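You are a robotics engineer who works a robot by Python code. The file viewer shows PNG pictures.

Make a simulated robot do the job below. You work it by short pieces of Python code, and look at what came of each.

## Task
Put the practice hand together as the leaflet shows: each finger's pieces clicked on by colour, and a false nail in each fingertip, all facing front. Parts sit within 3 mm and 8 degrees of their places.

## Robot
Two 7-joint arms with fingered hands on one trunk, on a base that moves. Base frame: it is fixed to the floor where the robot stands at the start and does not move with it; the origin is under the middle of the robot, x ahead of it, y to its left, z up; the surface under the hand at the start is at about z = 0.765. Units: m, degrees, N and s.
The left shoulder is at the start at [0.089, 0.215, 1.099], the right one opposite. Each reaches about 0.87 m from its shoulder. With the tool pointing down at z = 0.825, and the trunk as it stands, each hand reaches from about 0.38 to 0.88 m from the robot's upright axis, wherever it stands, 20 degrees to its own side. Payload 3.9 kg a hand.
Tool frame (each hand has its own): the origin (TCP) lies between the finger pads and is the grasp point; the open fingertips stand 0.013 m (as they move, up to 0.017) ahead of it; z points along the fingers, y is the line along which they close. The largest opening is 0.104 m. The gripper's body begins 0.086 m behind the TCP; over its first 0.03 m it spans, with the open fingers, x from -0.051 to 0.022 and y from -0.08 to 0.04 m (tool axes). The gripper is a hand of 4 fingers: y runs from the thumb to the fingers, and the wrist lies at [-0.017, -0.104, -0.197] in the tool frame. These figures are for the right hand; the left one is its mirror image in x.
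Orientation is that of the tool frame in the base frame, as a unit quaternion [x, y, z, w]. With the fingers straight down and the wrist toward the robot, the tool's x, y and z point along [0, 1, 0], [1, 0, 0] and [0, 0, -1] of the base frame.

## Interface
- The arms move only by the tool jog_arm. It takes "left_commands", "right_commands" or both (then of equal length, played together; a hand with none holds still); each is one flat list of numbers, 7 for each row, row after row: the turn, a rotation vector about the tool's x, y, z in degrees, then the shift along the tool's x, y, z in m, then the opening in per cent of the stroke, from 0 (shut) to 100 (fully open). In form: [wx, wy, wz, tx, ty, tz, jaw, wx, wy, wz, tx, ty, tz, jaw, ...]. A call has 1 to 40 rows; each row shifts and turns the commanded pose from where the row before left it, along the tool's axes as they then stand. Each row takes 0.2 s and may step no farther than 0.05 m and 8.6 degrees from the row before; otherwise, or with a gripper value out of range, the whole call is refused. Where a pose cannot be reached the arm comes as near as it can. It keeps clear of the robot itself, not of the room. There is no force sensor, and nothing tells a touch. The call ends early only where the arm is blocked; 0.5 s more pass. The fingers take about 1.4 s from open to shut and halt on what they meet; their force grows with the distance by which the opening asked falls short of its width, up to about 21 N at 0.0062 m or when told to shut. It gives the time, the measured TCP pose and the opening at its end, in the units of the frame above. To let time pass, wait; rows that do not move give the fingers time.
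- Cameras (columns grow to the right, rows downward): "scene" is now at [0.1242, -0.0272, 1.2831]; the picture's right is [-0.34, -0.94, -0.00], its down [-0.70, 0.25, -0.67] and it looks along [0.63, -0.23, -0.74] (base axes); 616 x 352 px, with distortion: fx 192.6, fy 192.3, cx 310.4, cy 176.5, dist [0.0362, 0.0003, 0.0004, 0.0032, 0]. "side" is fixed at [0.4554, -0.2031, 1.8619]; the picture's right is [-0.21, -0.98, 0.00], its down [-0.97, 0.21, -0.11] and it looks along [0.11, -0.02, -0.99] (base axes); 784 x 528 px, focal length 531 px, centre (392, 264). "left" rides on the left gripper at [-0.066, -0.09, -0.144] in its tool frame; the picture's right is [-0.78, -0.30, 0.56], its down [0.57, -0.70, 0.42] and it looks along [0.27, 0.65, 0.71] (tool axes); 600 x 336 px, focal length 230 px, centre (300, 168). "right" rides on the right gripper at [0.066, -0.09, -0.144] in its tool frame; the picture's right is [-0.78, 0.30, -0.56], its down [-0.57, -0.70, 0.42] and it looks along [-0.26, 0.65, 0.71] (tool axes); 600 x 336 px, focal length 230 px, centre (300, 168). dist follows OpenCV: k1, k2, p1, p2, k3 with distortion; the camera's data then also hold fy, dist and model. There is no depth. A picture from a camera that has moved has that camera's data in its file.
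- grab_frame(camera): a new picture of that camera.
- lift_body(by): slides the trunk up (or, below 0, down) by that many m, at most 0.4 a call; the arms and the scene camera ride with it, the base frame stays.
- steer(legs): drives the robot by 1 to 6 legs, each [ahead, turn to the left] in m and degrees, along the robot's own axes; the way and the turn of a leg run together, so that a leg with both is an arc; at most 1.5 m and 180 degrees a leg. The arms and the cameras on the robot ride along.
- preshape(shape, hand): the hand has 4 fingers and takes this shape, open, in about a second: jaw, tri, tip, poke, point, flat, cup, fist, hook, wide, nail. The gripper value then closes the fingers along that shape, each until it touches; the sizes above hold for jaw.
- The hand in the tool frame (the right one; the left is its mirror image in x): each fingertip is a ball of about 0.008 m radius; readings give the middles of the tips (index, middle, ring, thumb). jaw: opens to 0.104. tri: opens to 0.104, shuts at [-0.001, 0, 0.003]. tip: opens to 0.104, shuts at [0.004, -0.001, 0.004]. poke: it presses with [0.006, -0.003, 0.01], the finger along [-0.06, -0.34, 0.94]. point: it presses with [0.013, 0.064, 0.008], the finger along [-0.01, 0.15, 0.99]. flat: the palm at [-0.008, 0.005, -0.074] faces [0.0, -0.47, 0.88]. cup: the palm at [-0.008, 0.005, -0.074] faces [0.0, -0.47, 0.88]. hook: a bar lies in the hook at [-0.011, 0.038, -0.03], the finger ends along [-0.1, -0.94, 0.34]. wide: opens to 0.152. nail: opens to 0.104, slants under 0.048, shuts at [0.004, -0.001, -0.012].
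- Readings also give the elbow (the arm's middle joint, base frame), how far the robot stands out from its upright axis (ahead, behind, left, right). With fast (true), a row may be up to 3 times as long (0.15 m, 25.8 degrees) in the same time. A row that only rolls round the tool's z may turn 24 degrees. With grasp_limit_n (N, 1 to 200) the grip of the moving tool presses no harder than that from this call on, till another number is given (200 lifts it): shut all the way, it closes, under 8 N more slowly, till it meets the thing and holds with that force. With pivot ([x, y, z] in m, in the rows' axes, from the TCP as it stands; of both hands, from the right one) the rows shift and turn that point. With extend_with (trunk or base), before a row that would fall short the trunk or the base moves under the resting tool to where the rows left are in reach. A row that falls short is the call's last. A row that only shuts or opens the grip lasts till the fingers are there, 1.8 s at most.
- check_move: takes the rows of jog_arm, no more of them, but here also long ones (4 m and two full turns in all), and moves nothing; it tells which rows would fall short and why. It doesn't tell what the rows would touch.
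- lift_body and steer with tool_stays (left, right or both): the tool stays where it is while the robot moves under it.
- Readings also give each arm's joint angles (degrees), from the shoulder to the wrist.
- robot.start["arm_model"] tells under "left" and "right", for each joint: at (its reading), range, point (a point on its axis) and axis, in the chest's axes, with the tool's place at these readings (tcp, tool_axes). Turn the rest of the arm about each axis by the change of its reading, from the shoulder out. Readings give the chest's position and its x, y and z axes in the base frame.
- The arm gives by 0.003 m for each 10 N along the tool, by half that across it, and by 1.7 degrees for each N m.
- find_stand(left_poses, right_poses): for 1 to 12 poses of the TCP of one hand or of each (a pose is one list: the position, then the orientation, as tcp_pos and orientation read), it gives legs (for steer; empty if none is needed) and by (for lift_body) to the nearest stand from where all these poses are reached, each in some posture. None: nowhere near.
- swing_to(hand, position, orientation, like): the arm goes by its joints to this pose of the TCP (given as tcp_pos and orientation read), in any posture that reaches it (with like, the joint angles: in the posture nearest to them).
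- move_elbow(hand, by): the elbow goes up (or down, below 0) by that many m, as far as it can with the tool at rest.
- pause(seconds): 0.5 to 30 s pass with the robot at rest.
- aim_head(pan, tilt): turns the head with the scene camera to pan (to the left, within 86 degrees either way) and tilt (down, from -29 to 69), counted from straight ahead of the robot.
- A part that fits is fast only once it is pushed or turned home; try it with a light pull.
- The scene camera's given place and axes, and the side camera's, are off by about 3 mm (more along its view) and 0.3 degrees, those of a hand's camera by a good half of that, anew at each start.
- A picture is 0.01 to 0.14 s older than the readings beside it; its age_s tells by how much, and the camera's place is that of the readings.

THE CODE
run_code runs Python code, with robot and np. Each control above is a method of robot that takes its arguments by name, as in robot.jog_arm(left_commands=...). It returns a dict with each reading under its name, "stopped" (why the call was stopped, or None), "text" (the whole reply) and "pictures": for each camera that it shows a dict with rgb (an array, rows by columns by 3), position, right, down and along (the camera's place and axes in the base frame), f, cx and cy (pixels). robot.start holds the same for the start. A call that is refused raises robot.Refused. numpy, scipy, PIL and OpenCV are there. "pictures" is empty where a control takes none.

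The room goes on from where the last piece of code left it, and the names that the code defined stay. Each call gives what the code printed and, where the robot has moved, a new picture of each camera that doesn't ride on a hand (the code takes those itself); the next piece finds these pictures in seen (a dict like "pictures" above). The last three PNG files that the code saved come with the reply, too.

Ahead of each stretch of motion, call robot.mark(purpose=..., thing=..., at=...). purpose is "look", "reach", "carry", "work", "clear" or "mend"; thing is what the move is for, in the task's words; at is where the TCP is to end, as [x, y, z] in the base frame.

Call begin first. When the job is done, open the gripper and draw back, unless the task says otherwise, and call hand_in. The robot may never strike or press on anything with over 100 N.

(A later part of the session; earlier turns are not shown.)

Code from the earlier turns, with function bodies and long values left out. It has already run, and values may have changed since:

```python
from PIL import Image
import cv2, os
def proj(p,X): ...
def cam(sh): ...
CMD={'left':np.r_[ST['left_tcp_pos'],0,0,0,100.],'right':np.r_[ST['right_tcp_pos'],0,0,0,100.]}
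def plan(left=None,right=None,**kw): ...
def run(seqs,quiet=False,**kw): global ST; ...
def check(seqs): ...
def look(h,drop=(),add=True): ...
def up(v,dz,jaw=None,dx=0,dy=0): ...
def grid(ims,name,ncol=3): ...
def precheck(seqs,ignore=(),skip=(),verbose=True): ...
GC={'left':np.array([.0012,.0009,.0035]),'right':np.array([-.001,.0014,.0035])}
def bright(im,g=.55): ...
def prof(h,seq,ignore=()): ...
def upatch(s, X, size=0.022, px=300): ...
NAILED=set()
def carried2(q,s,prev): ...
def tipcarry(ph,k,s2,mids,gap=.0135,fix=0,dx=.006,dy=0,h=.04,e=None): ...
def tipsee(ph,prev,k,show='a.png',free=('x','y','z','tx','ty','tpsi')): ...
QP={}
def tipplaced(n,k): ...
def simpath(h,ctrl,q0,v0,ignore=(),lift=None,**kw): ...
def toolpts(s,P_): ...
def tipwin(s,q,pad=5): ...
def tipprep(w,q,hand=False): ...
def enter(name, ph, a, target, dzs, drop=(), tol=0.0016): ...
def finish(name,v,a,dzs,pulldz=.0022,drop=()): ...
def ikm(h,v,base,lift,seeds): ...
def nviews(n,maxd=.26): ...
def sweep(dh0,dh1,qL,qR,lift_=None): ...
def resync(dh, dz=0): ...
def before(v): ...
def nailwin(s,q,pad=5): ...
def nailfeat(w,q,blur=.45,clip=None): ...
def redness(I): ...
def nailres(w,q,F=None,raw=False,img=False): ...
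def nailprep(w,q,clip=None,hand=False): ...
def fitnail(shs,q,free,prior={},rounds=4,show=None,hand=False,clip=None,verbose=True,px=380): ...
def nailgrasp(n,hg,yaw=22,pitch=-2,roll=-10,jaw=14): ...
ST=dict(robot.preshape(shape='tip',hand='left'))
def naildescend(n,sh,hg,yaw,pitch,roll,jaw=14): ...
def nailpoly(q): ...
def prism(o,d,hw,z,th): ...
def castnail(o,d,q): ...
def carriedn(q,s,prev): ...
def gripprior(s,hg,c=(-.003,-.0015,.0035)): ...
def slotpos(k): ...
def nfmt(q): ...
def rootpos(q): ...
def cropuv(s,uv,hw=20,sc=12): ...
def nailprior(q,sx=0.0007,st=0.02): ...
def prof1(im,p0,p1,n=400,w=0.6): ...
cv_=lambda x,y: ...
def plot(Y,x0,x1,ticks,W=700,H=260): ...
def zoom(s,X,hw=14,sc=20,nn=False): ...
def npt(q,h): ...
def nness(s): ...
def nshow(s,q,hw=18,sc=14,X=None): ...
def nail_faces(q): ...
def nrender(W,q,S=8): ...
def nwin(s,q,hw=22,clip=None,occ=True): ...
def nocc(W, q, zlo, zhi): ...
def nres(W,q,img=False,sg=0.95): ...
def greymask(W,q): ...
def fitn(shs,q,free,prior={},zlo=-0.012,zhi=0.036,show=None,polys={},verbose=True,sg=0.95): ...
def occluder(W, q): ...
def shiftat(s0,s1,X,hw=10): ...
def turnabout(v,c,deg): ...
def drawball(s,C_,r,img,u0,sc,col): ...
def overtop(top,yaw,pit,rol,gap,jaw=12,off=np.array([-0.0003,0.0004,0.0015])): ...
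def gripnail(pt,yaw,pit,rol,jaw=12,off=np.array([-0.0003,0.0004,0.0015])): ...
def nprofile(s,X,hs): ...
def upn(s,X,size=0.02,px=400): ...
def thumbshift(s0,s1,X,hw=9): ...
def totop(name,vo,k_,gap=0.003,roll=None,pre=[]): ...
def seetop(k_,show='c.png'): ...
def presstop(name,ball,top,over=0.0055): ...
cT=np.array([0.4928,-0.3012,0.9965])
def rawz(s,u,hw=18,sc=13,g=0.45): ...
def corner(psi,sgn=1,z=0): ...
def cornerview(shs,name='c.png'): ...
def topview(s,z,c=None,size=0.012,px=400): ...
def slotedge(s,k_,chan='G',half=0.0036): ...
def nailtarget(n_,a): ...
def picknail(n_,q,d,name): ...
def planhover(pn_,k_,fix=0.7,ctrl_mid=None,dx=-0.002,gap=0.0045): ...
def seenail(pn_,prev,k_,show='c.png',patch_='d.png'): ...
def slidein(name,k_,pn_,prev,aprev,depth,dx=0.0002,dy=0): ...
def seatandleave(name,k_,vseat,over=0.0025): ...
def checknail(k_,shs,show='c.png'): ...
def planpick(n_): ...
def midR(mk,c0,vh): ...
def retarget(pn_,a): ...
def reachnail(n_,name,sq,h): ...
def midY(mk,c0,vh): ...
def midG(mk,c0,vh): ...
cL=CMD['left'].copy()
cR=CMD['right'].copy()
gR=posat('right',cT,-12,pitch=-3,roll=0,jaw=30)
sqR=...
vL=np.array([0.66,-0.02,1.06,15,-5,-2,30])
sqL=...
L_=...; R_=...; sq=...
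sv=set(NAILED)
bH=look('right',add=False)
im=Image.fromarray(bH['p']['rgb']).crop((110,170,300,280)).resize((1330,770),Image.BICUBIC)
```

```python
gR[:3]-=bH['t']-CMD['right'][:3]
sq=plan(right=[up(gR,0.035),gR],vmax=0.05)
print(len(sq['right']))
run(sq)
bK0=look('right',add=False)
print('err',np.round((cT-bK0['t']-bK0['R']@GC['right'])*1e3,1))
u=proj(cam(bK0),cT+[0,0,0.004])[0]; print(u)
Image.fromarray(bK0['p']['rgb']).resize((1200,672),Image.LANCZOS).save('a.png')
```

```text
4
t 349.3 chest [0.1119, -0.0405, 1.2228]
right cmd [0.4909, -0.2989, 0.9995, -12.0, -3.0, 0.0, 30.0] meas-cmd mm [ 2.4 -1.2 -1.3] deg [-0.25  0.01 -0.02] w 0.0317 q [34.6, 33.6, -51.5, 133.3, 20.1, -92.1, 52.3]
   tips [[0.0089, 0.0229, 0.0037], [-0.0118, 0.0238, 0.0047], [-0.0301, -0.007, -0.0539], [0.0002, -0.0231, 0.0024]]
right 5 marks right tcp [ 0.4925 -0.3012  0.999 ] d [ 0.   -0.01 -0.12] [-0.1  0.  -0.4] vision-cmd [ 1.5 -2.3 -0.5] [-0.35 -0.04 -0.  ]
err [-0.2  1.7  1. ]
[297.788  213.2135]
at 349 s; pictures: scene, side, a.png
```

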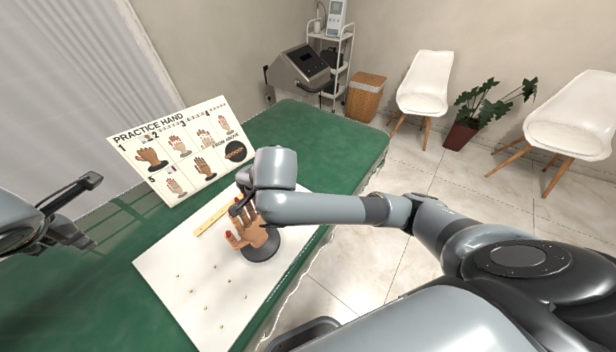

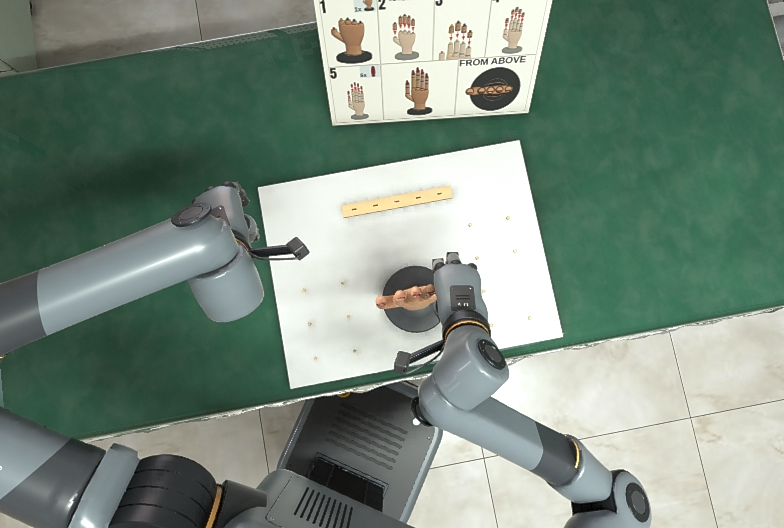

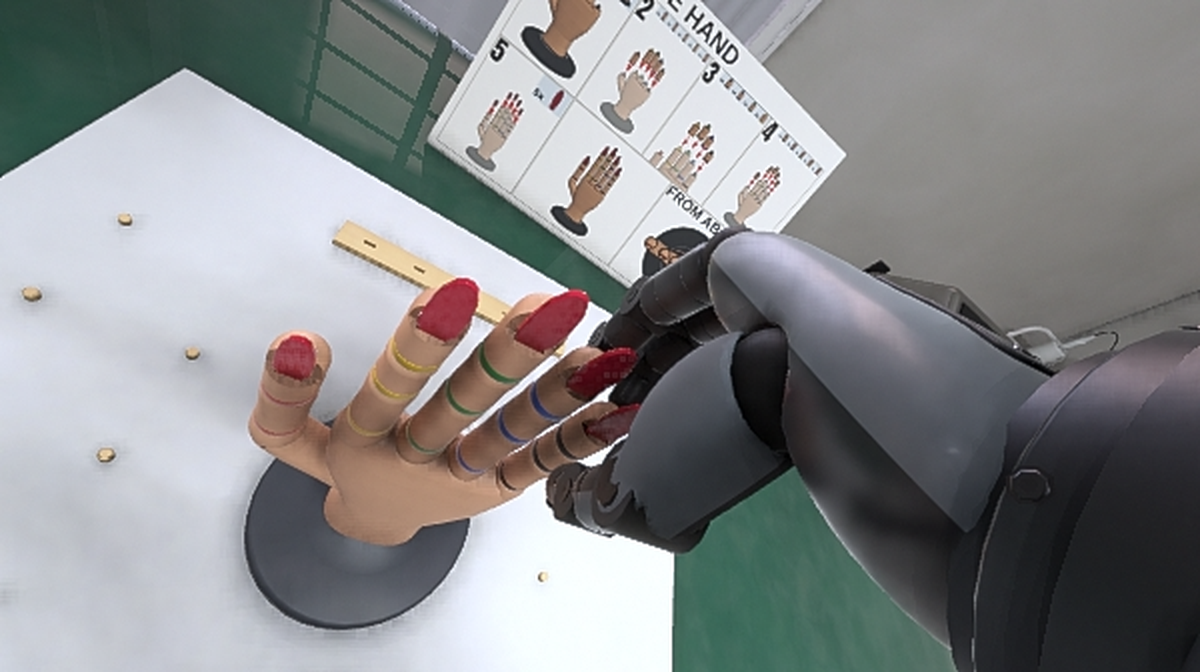

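```python
hw=18; o_=np.array([int(round(u[0]))-hw,int(round(u[1]))-hw])
cornerview([bK0],'c.png')
print(bK0['obs'].keys())
grid([upatch(bK0,slotpos(k_)+[0,0,0.0],size=0.02,px=500) for k_ in 'gbk'],'b.png',3)
```

```text
dict_keys(['s0', 's3', 's6', 's10', 's11'])
at 349 s; pictures: c.png, b.png
```

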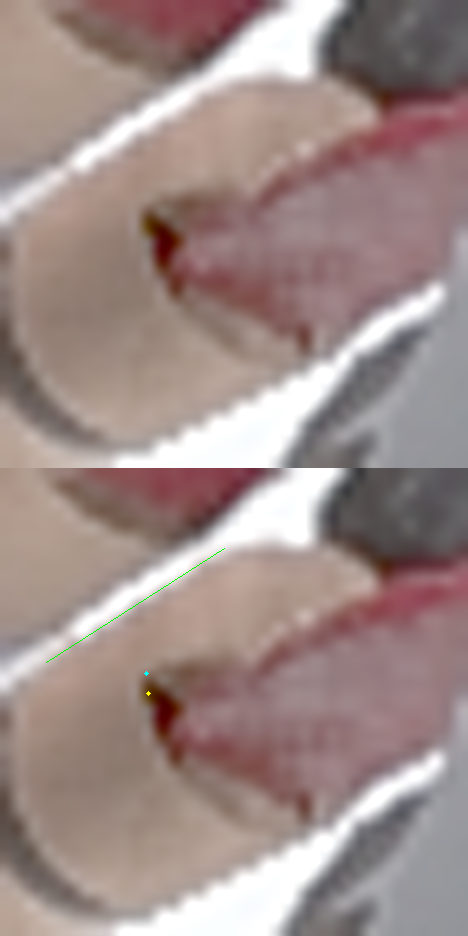

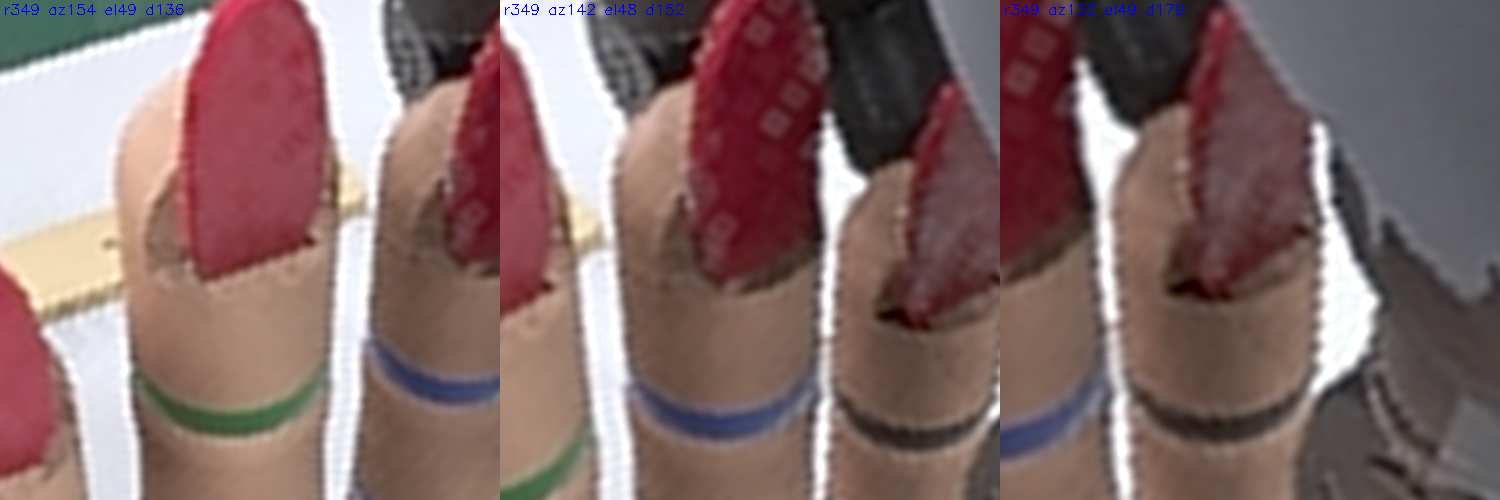

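```python
v=up(CMD['right'],0.0008,dx=-0.0004,dy=0.0012)
vc=v.copy(); vc[6]=0
run({'right':[v,vc]},grasp_limit_n=200)
bK1=look('right',add=False)
print('err',np.round((cT-bK1['t']-bK1['R']@GC['right'])*1e3,1))
cornerview([bK0,bK1],'c.png')
```

```text
t 351.1 chest [0.1117, -0.0407, 1.2228]
right cmd [0.4905, -0.2977, 1.0003, -12.0, -3.0, 0.0, 0.0] meas-cmd mm [ 2.9 -1.4 -0.8] deg [-0.09 -0.01 -0.02] w 0.0094 q [34.8, 33.4, -51.6, 133.4, 20.1, -92.4, 52.4]
   tips [[0.0082, 0.0106, 0.004], [-0.0112, 0.0106, 0.0039], [-0.029, -0.0068, -0.0577], [-0.0006, -0.0132, 0.0015]]
right 6 marks right tcp [ 0.4931 -0.2996  1.    ] d [-0.03 -0.01 -0.07] [ 0.2  0.5 -1. ] vision-cmd [ 2.5 -1.9 -0.2] [-0.29  0.05  0.07]
err [-0.8  0.1 -0.1]
at 351 s; pictures: scene, side, c.png
```

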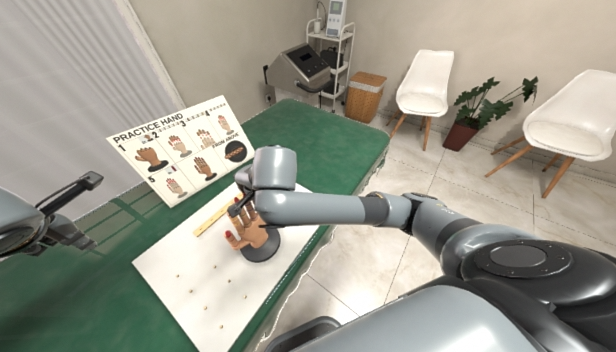

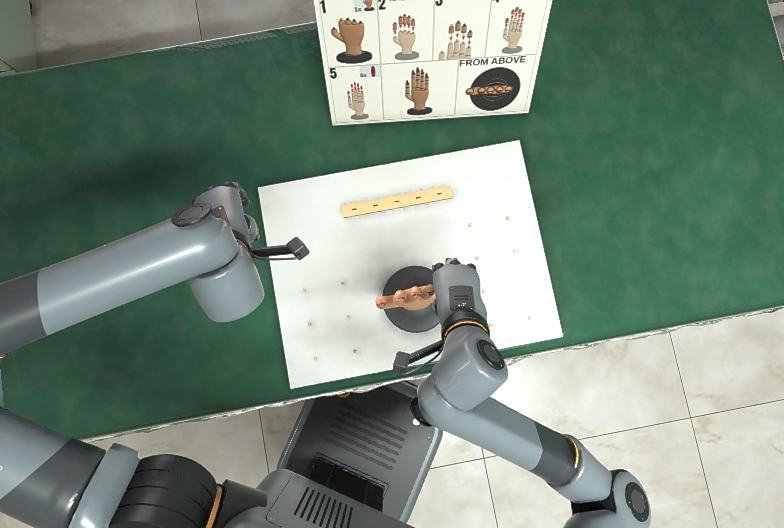

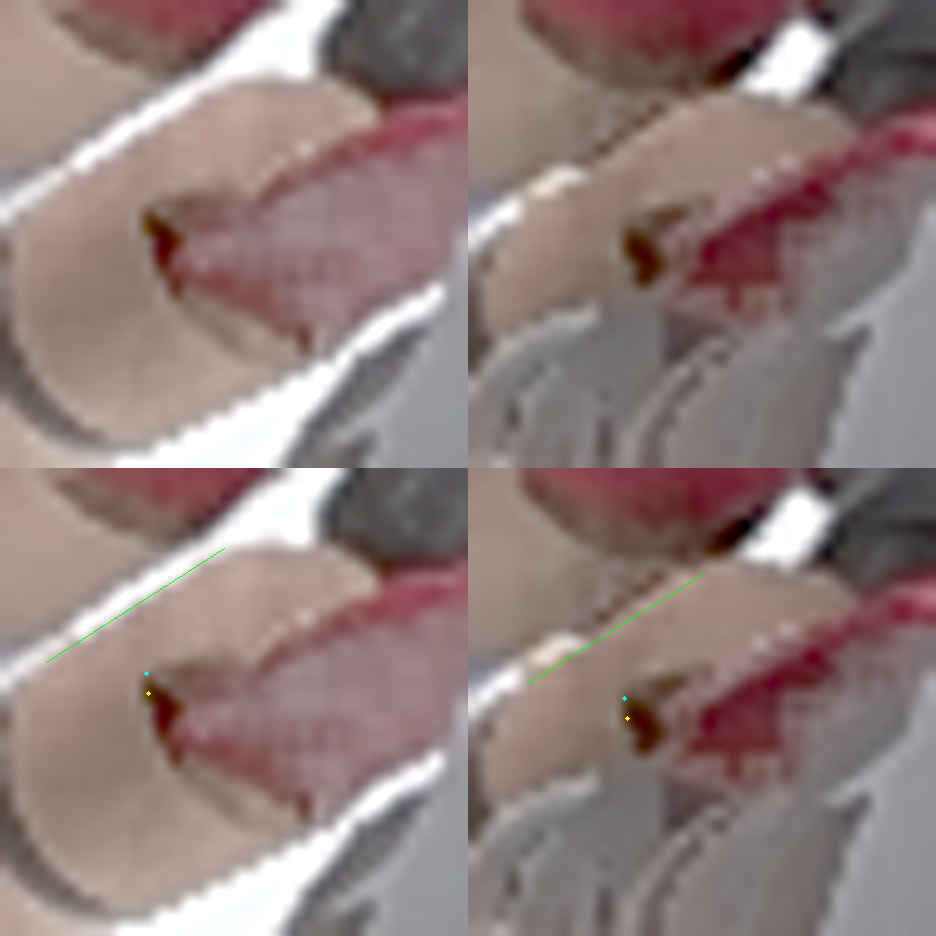

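```python
off=bK1['t']-CMD['right'][:3]
cax=cT[:2]-off[:2]
v0=CMD['right'].copy()
seq=[turnabout(v0,cax,a) for a in (3,7,11,14,15.5)]
print(precheck({'right':seq}))
run({'right':seq})
bK2=look('right',add=False)
print('err',np.round((cT-bK2['t']-bK2['R']@GC['right'])*1e3,1))
cornerview([bK0,bK1,bK2],'c.png')
```

```text
rows 15 clear {'right': (np.float64(-0.0041), 'm3', 3)} arms (np.float64(0.167), 'cam', 0) ikerr {'right': np.float64(0.0001)} {'right': [34.0, 38.0, -47.0, 135.0, 32.0, -83.0, 38.0]}
({'right': (np.float64(-0.0041), 'm3', 3)}, (np.float64(0.167), 'cam', 0), {'right': np.float64(9.366141975922163e-05)})
t 352.6 chest [0.1122, -0.0411, 1.2228]
right cmd [0.4901, -0.2977, 1.0003, 3.5, -3.0, 0.0, 0.0] meas-cmd mm [ 2.9 -1.7 -0.3] deg [-0.1   0.4  -0.34] w 0.0077 q [34.2, 37.5, -47.2, 134.0, 31.9, -83.8, 37.9]
   tips [[0.0082, 0.0106, 0.004], [-0.0111, 0.0103, 0.004], [-0.0296, -0.0048, -0.0641], [0.0016, -0.0128, 0.0035]]
right 9 marks right tcp [ 0.4928 -0.2996  1.0008] d [ 0.06 -0.02 -0.11] [-0.3  0.4 -0.3] vision-cmd [ 2.7 -1.9  0.5] [-0.25  0.47 -0.27]
err [-1.  -0.2 -0.8]
at 353 s; pictures: scene, side, c.png
```

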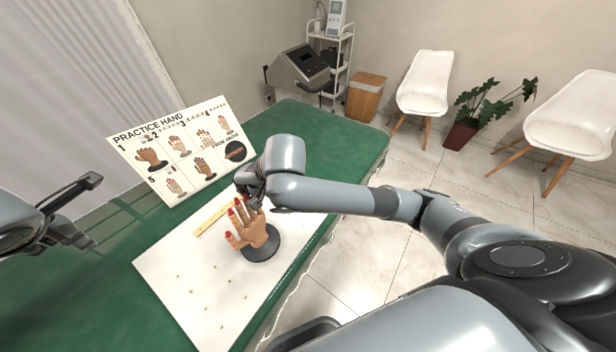

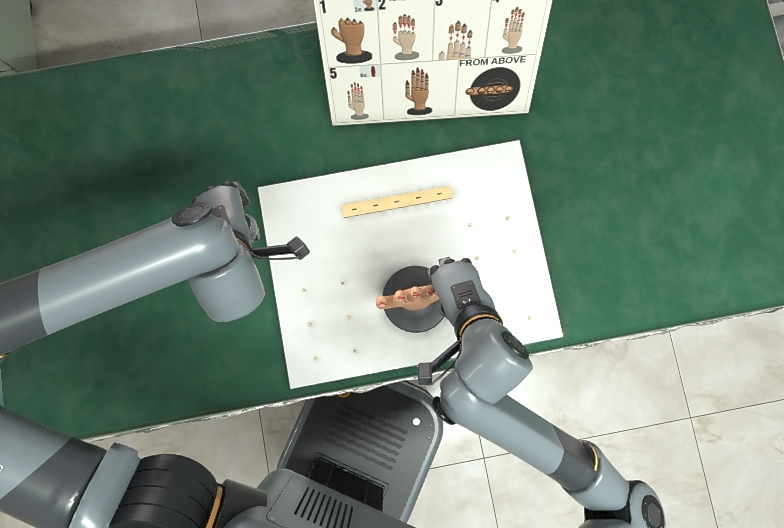

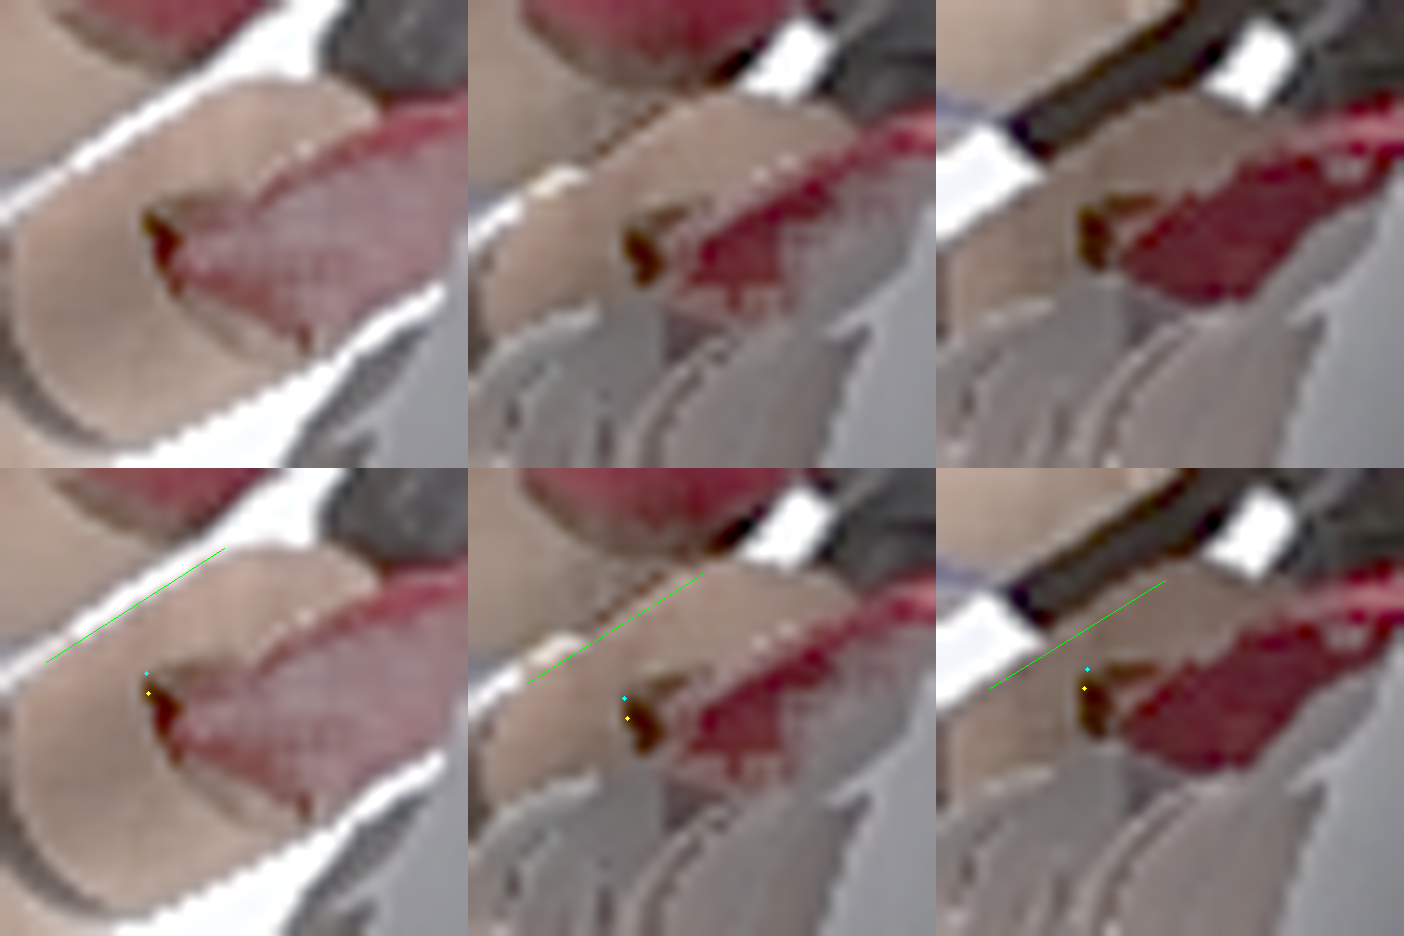

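```python
robot.mark(purpose='work',thing='little fingertip (press home, light pull)',at=[float(x) for x in CMD['right'][:3]])
v1=turnabout(v0,cax,10.5)
m0=np.array(ST['right']['tcp_pos']) if 'right' in ST and isinstance(ST['right'],dict) else None
run({'right':[turnabout(v0,cax,13),v1,up(v1,-0.002),up(v1,-0.0042)]})
bK3=look('right',add=False)
print('err',np.round((cT-bK3['t']-bK3['R']@GC['right'])*1e3,1))
cornerview([bK1,bK2,bK3],'c.png')
```

```text
t 353.7 chest [0.1112, -0.0409, 1.2229]
right cmd [0.4902, -0.2977, 0.9961, -1.5, -3.0, 0.0, 0.0] meas-cmd mm [ 2.7 -1.2  3.3] deg [-0.29 -0.24  0.03] w 0.0065 q [33.9, 36.3, -48.7, 134.0, 27.4, -85.7, 42.5]
   tips [[0.0082, 0.0106, 0.004], [-0.0111, 0.0103, 0.004], [-0.0296, -0.0048, -0.0641], [0.0004, -0.0133, 0.0034]]
right 8 marks right tcp [ 0.4922 -0.2989  0.9998] d [ 0.03  0.02 -0.03] [ 0.3 -0.2 -0.2] vision-cmd [ 2.  -1.2  3.8] [-0.3  -0.22  0.11]
err [-0.3 -0.7  0.1]
at 354 s; pictures: scene, side, c.png
```

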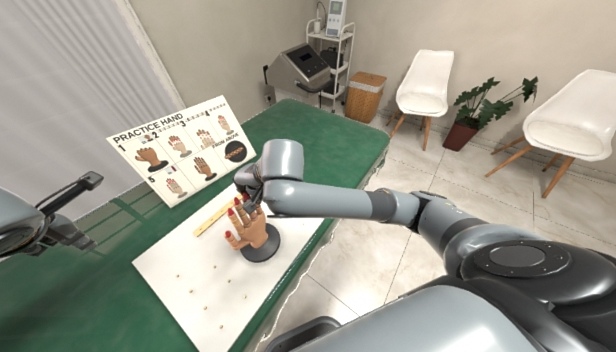

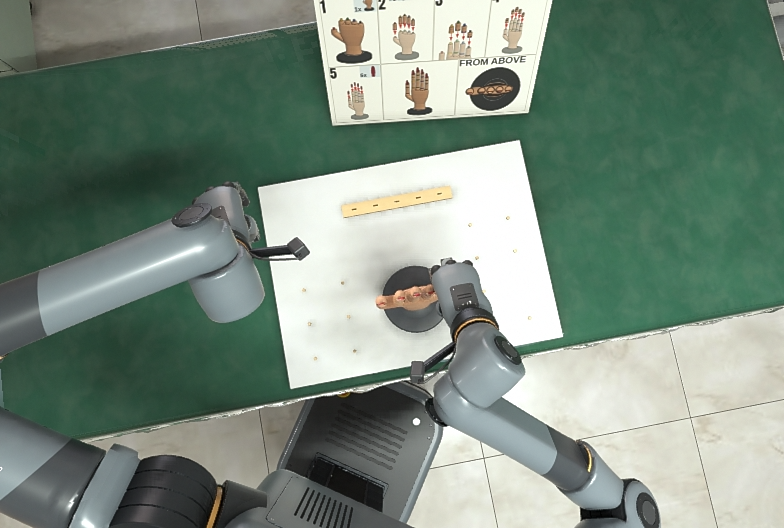

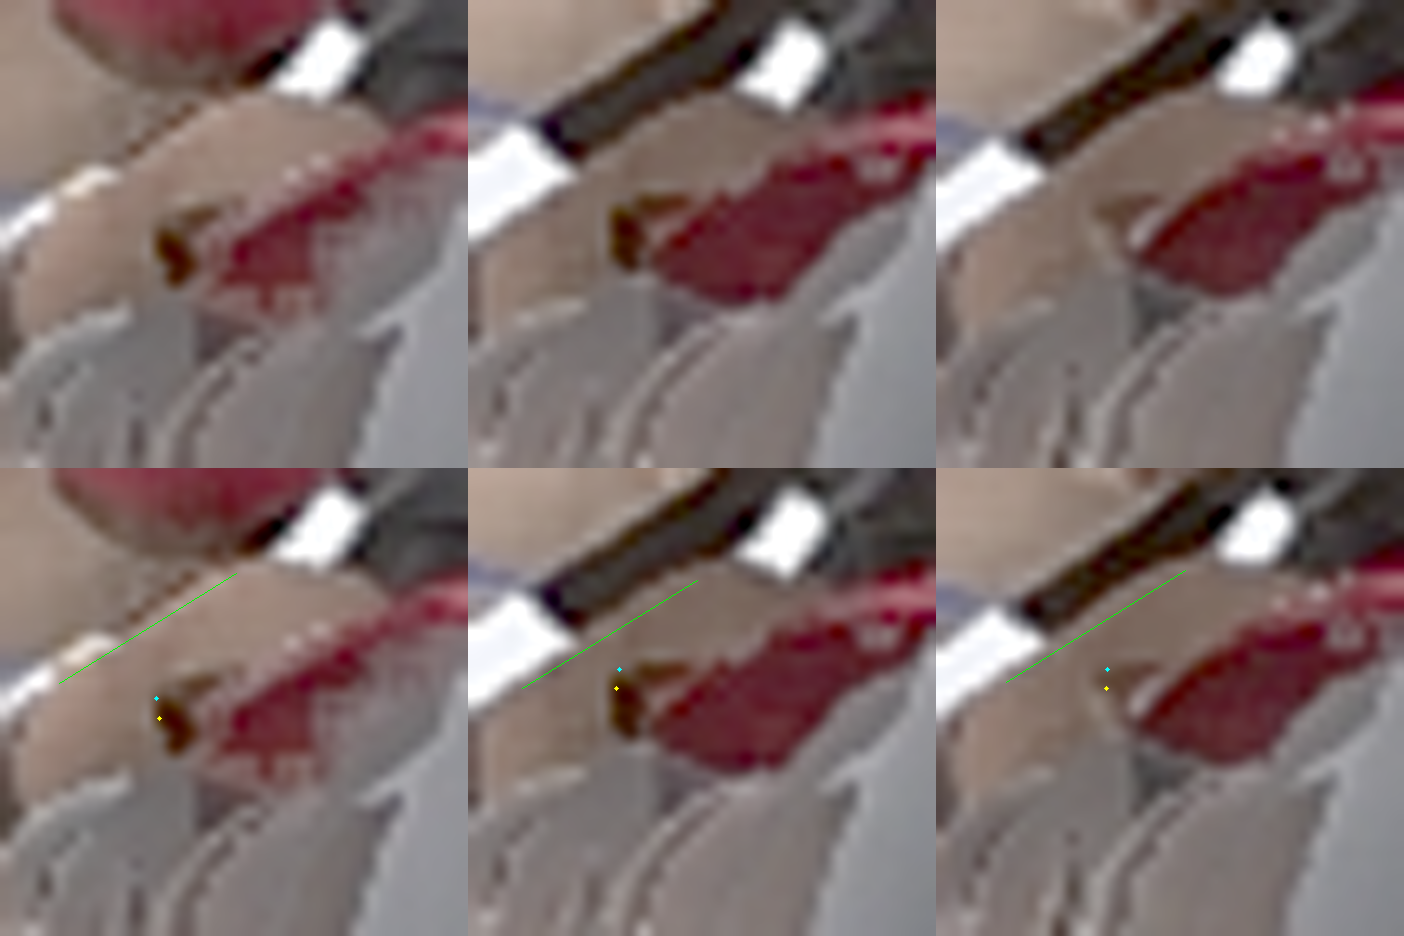

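```python
run({'right':[up(v1,-0.001),up(v1,0.0022)]})
bK4=look('right',add=False)
print('err',np.round((cT-bK4['t']-bK4['R']@GC['right'])*1e3,1))
cornerview([bK2,bK3,bK4],'c.png')
grid([upatch(s,cT+[0,0,-0.005],size=0.025,px=500) for s in (bK2,bK3,bK4)],'b.png',3)
```

```text
t 354.5 chest [0.1128, -0.0402, 1.2238]
right cmd [0.4902, -0.2977, 1.0025, -1.5, -3.0, 0.0, 0.0] meas-cmd mm [ 2.1 -1.7 -2.1] deg [-0.2   0.16  0.12] w 0.0063 q [34.2, 36.2, -48.5, 134.1, 28.0, -86.3, 42.5]
   tips [[0.0082, 0.0106, 0.004], [-0.0111, 0.0103, 0.004], [-0.0296, -0.0048, -0.0641], [0.0004, -0.0133, 0.0034]]
right 8 marks right tcp [ 0.4924 -0.2992  1.0006] d [-0.03  0.01 -0.03] [-0.1  0.8  0. ] vision-cmd [ 2.1 -1.5 -1.8] [-0.23  0.32  0.14]
err [-0.4 -0.5 -0.7]
at 355 s; pictures: scene, side, c.png, b.png
```

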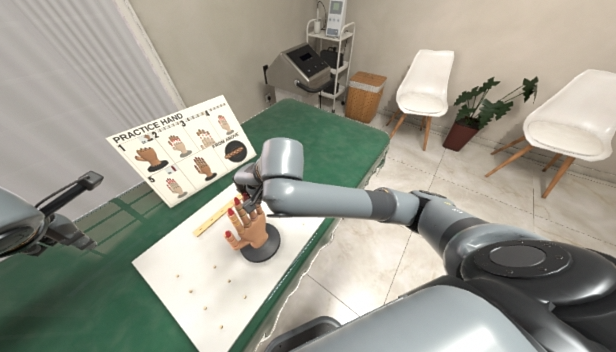

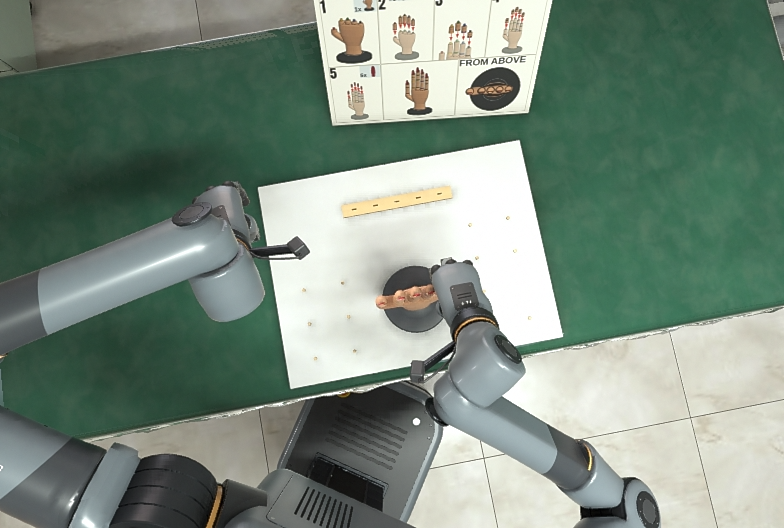

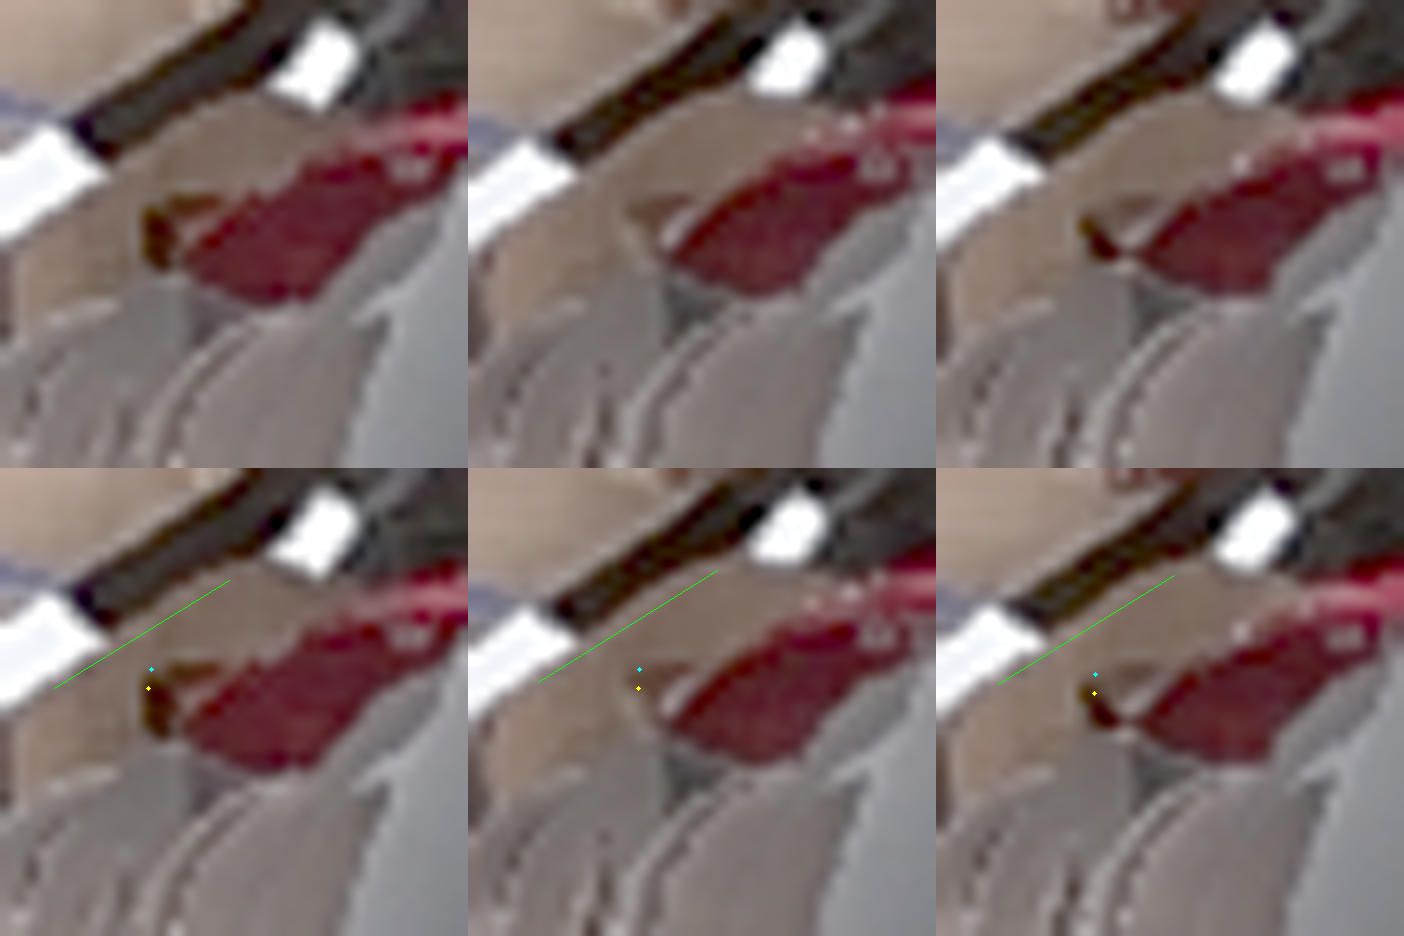

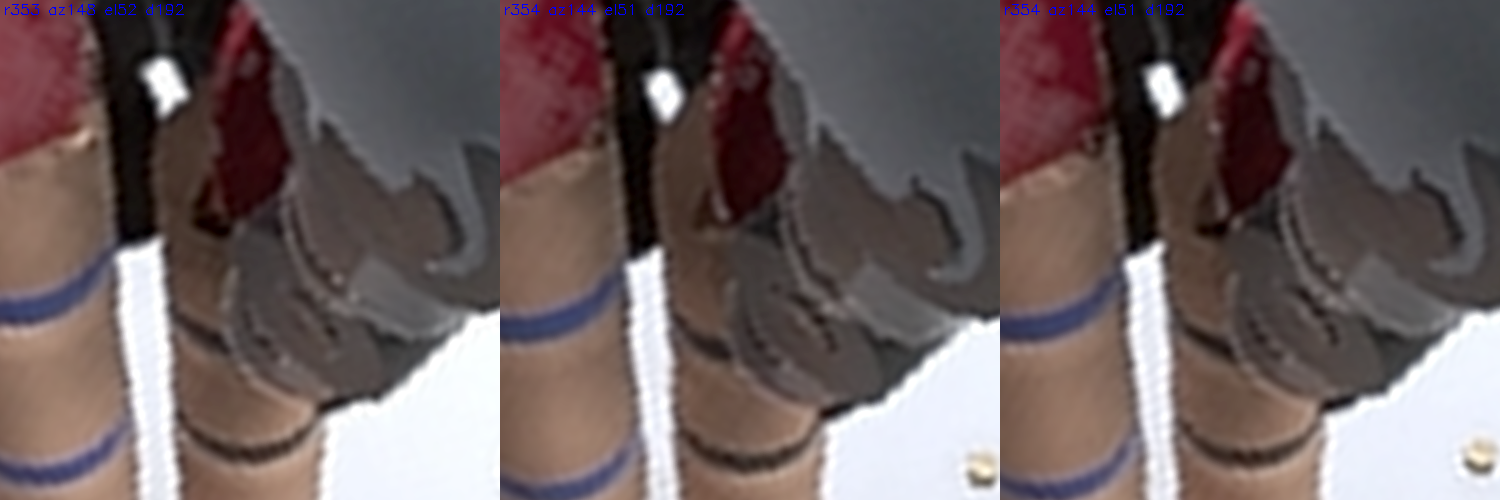

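```python
print({k:(round(v,4) if isinstance(v,float) else v) for k,v in QP['k'].items()})
def cpatch(s,k_='k',size=0.010,px=450,g=0.5,psis=(-9,-5,-1,3,7),cxy=None):
    q=QP[k_]; cxy=np.array([q['x'],q['y']]) if cxy is None else cxy
    X=np.r_[cxy,slotpos(k_)[2]]
    p=cam(s); d=X-p['position']; D=np.linalg.norm(d); d/=D; r=np.cross(d,[0,0,1.]); r/=np.linalg.norm(r); dn=np.cross(d,r)
    Xc=X-r*0.003
    gg=(np.arange(px)+.5)/px*2-1; gx,gy=np.meshgrid(gg,gg); Pn=Xc+size*(gx[...,None]*r+gy[...,None]*dn)
    uv=proj(p,Pn.reshape(-1,3)).reshape(px,px,2)-.5
    im=cv2.remap(s['p']['rgb'],uv[...,0].astype('f4'),uv[...,1].astype('f4'),cv2.INTER_CUBIC)
    im=np.ascontiguousarray(bright(im,g)); im2=im.copy()
    def topx(P):
        w=P-p['position']; w=w*(D/(w@d))+p['position']-Xc
        return np.array([w@r,w@dn])/size*px/2+px/2
    for ps in psis:
        a=np.radians(ps); pp=np.array([-q['u0'],np.sqrt(q['r']**2-q['u0']**2)])
        P=np.r_[cxy+[np.cos(a)*pp[0]-np.sin(a)*pp[1],np.sin(a)*pp[0]+np.cos(a)*pp[1]],X[2]]
        U=topx(P); cv2.circle(im2,tuple(np.round(U).astype(int)),1,(255,255,0) if ps==-1 else (0,255,255),-1)
    for sg in(-1,1):
        A=topx(X+sg*r*q['r']+[0,0,0.004]);B=topx(X+sg*r*q['r']-[0,0,0.012]); cv2.line(im2,tuple(np.round(A).astype(int)),tuple(np.round(B).astype(int)),(0,255,0),1)
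    cv2.putText(im2,f"t{s['st']['clock']:.1f} az{np.degrees(np.arctan2(-d[1],-d[0])):.0f}",(3,14),0,.5,(0,0,255),1)
    return np.vstack([im,im2])
Image.fromarray(np.hstack([cpatch(s,px=380,cxy=cT[:2]) for s in (bK0,bK1,bK2,bK4)])).save('c.png')
```

```text
{'x': 0.4928, 'y': -0.3012, 'z': np.float64(0.9846), 'tx': 0, 'ty': 0, 'tpsi': np.float64(-0.0873), 'r': np.float64(0.0086), 'H': np.float64(0.029), 'hd': 0, 'dl': np.float64(0.01), 'u0': np.float64(0.0032), 'ts': np.float64(0.0028), 'ws': np.float64(0.0098), 'hr': np.float64(0.0038)}
at 355 s; pictures: c.png
```

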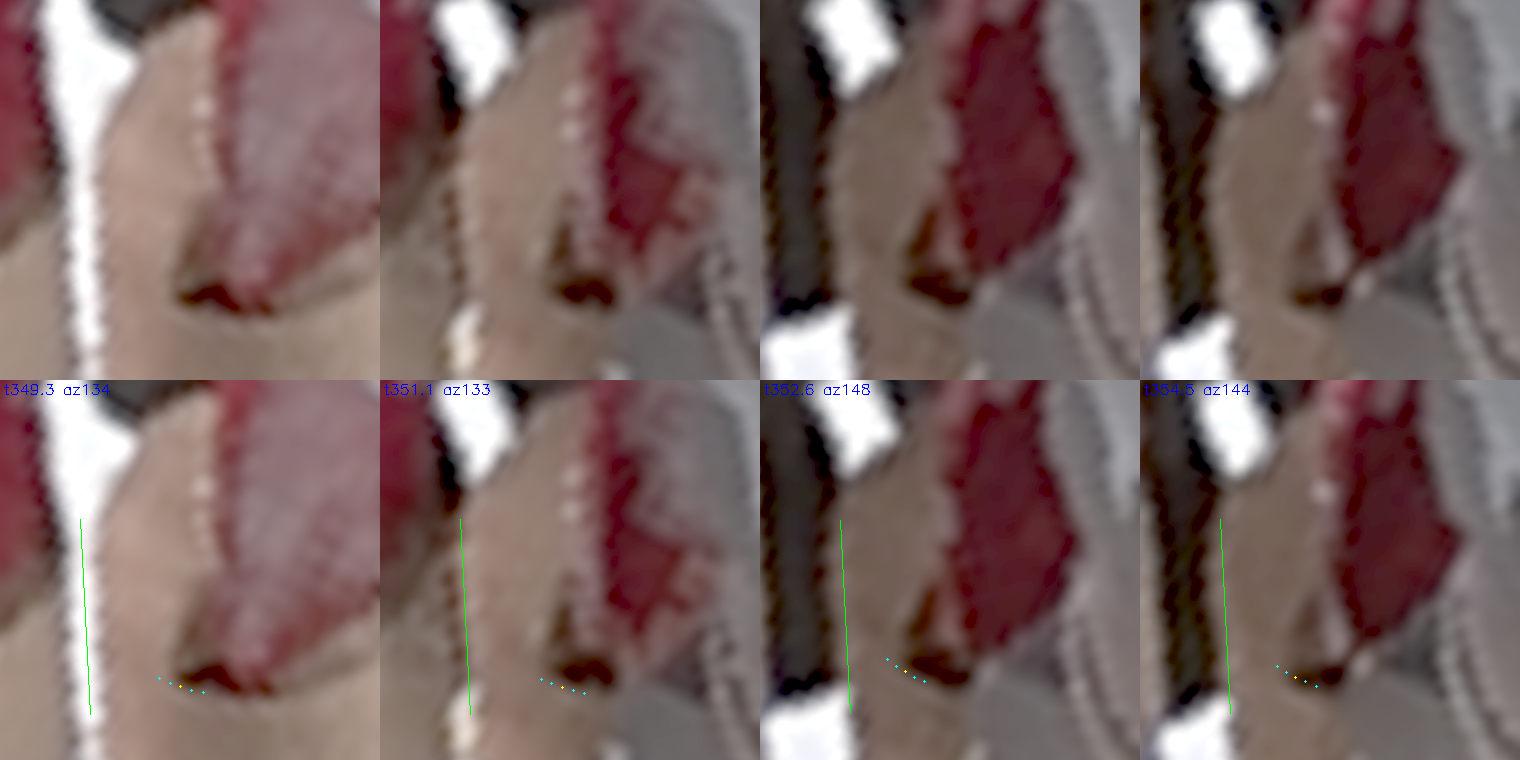

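```python
robot.mark(purpose='clear',thing='little fingertip',at=[float(x) for x in up(v1,0.055)[:3]])
vn=up(v1,0.0003)
run({'right':[vn,up(vn,0,jaw=30)]})
bK5=look('right',add=False)
Image.fromarray(np.hstack([cpatch(s,px=380,cxy=cT[:2]) for s in (bK0,bK4,bK5)]+[cpatch(bK5,'b',px=380)])).save('c.png')
grid([upatch(bK5,slotpos(k_)+[0,0,0.006],size=0.025,px=500) for k_ in 'gbk'],'b.png',3)
```

```text
t 356.2 chest [0.1113, -0.0396, 1.2235]
right cmd [0.4902, -0.2977, 1.0006, -1.5, -3.0, 0.0, 30.0] meas-cmd mm [ 3.4 -0.5  0.6] deg [-0.12  0.08  0.04] w 0.0316 q [34.2, 36.1, -48.5, 133.8, 27.9, -86.1, 42.5]
   tips [[0.0102, 0.0236, 0.0036], [-0.0105, 0.0238, 0.0038], [-0.0306, -0.0063, -0.0543], [0.0003, -0.0257, 0.0029]]
right 7 marks right tcp [ 0.4935 -0.2987  1.001 ] d [ 0.01 -0.03 -0.09] [-0.8  0.3  0. ] vision-cmd [ 3.3 -1.   0.5] [-0.17  0.22  0.14]
at 356 s; pictures: scene, side, c.png, b.png
```

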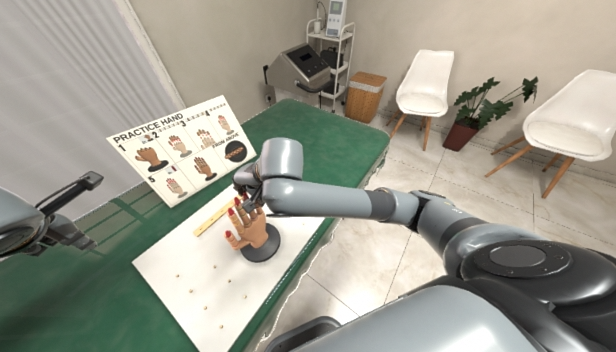

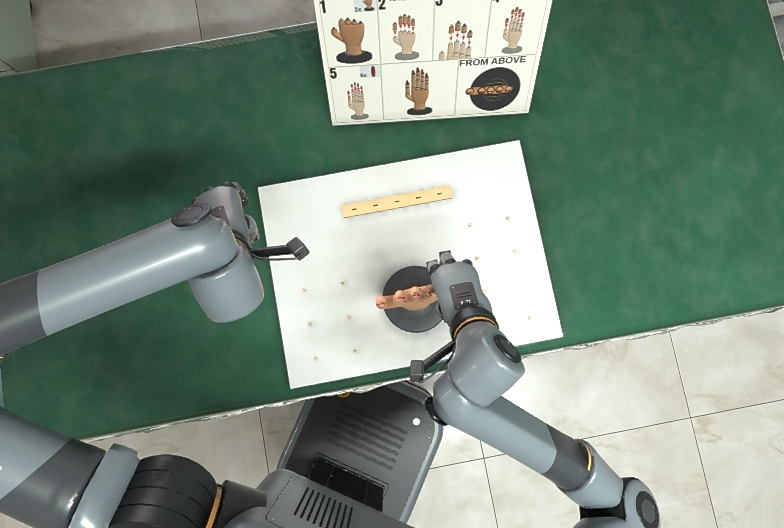

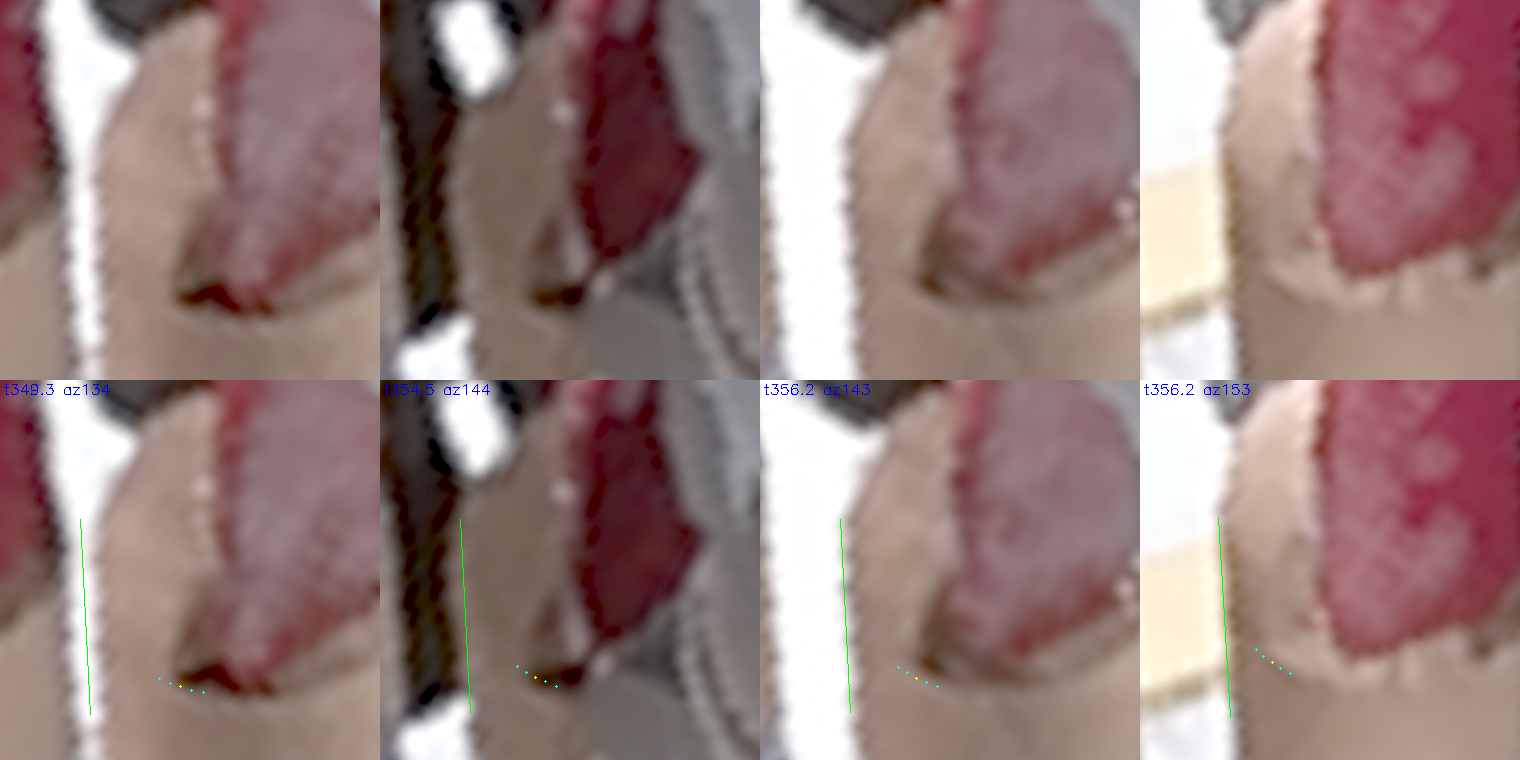

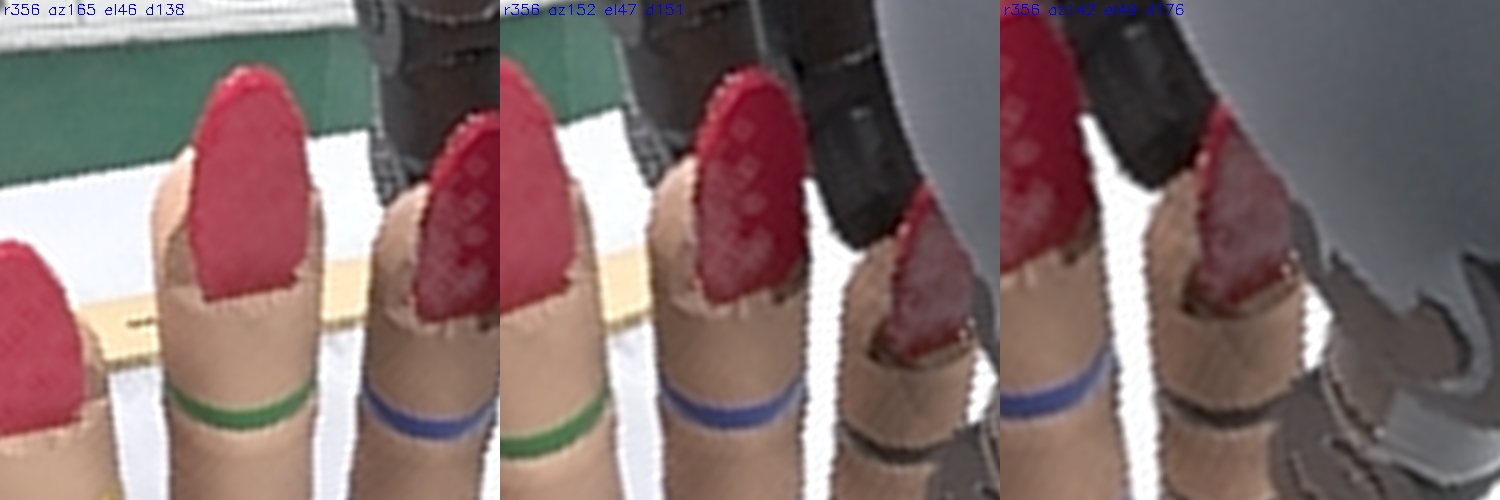

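```python
vh=up(CMD['right'],0.058)
sq=plan(right=[vh],vmax=0.07)
print(precheck(sq))
run(sq)
bK6=look('right',add=False)
Image.fromarray(bK6['p']['rgb']).resize((1200,672),Image.LANCZOS).save('a.png')
grid([upatch(bK6,slotpos(k_)+[0,0,0.006],size=0.022,px=300) for k_ in 'rygbk']+[upatch(bK5,slotpos(k_)+[0,0,0.006],size=0.022,px=300) for k_ in 'rygbk'],'b.png',5)
```

```text
rows 12 clear {'right': (np.float64(0.0048), 'm3', 1)} arms (np.float64(0.168), 'cam', 11) ikerr {'right': np.float64(0.0001)} {'right': [40.0, 35.0, -43.0, 136.0, 35.0, -94.0, 44.0]}
({'right': (np.float64(0.0048), 'm3', 1)}, (np.float64(0.168), 'cam', 11), {'right': np.float64(0.00012405065308939415)})
t 357.4 chest [0.1113, -0.0397, 1.2235]
right cmd [0.4902, -0.2977, 1.0586, -1.5, -3.0, 0.0, 30.0] meas-cmd mm [ 2.  -0.8  0.5] deg [-0.12  0.24  0.12] w 0.0316 q [40.3, 34.2, -42.6, 135.9, 35.4, -94.3, 43.4]
   tips [[0.0102, 0.0236, 0.0036], [-0.0105, 0.0238, 0.0038], [-0.03, -0.007, -0.0545], [-0.0001, -0.0241, 0.0036]]
right 9 marks right tcp [ 0.492  -0.2979  1.0593] d [ 0.    0.04 -0.09] [0.  0.7 0.4] vision-cmd [ 1.8 -0.2  0.7] [-0.19  0.22  0.08]
at 357 s; pictures: scene, side, a.png, b.png
```

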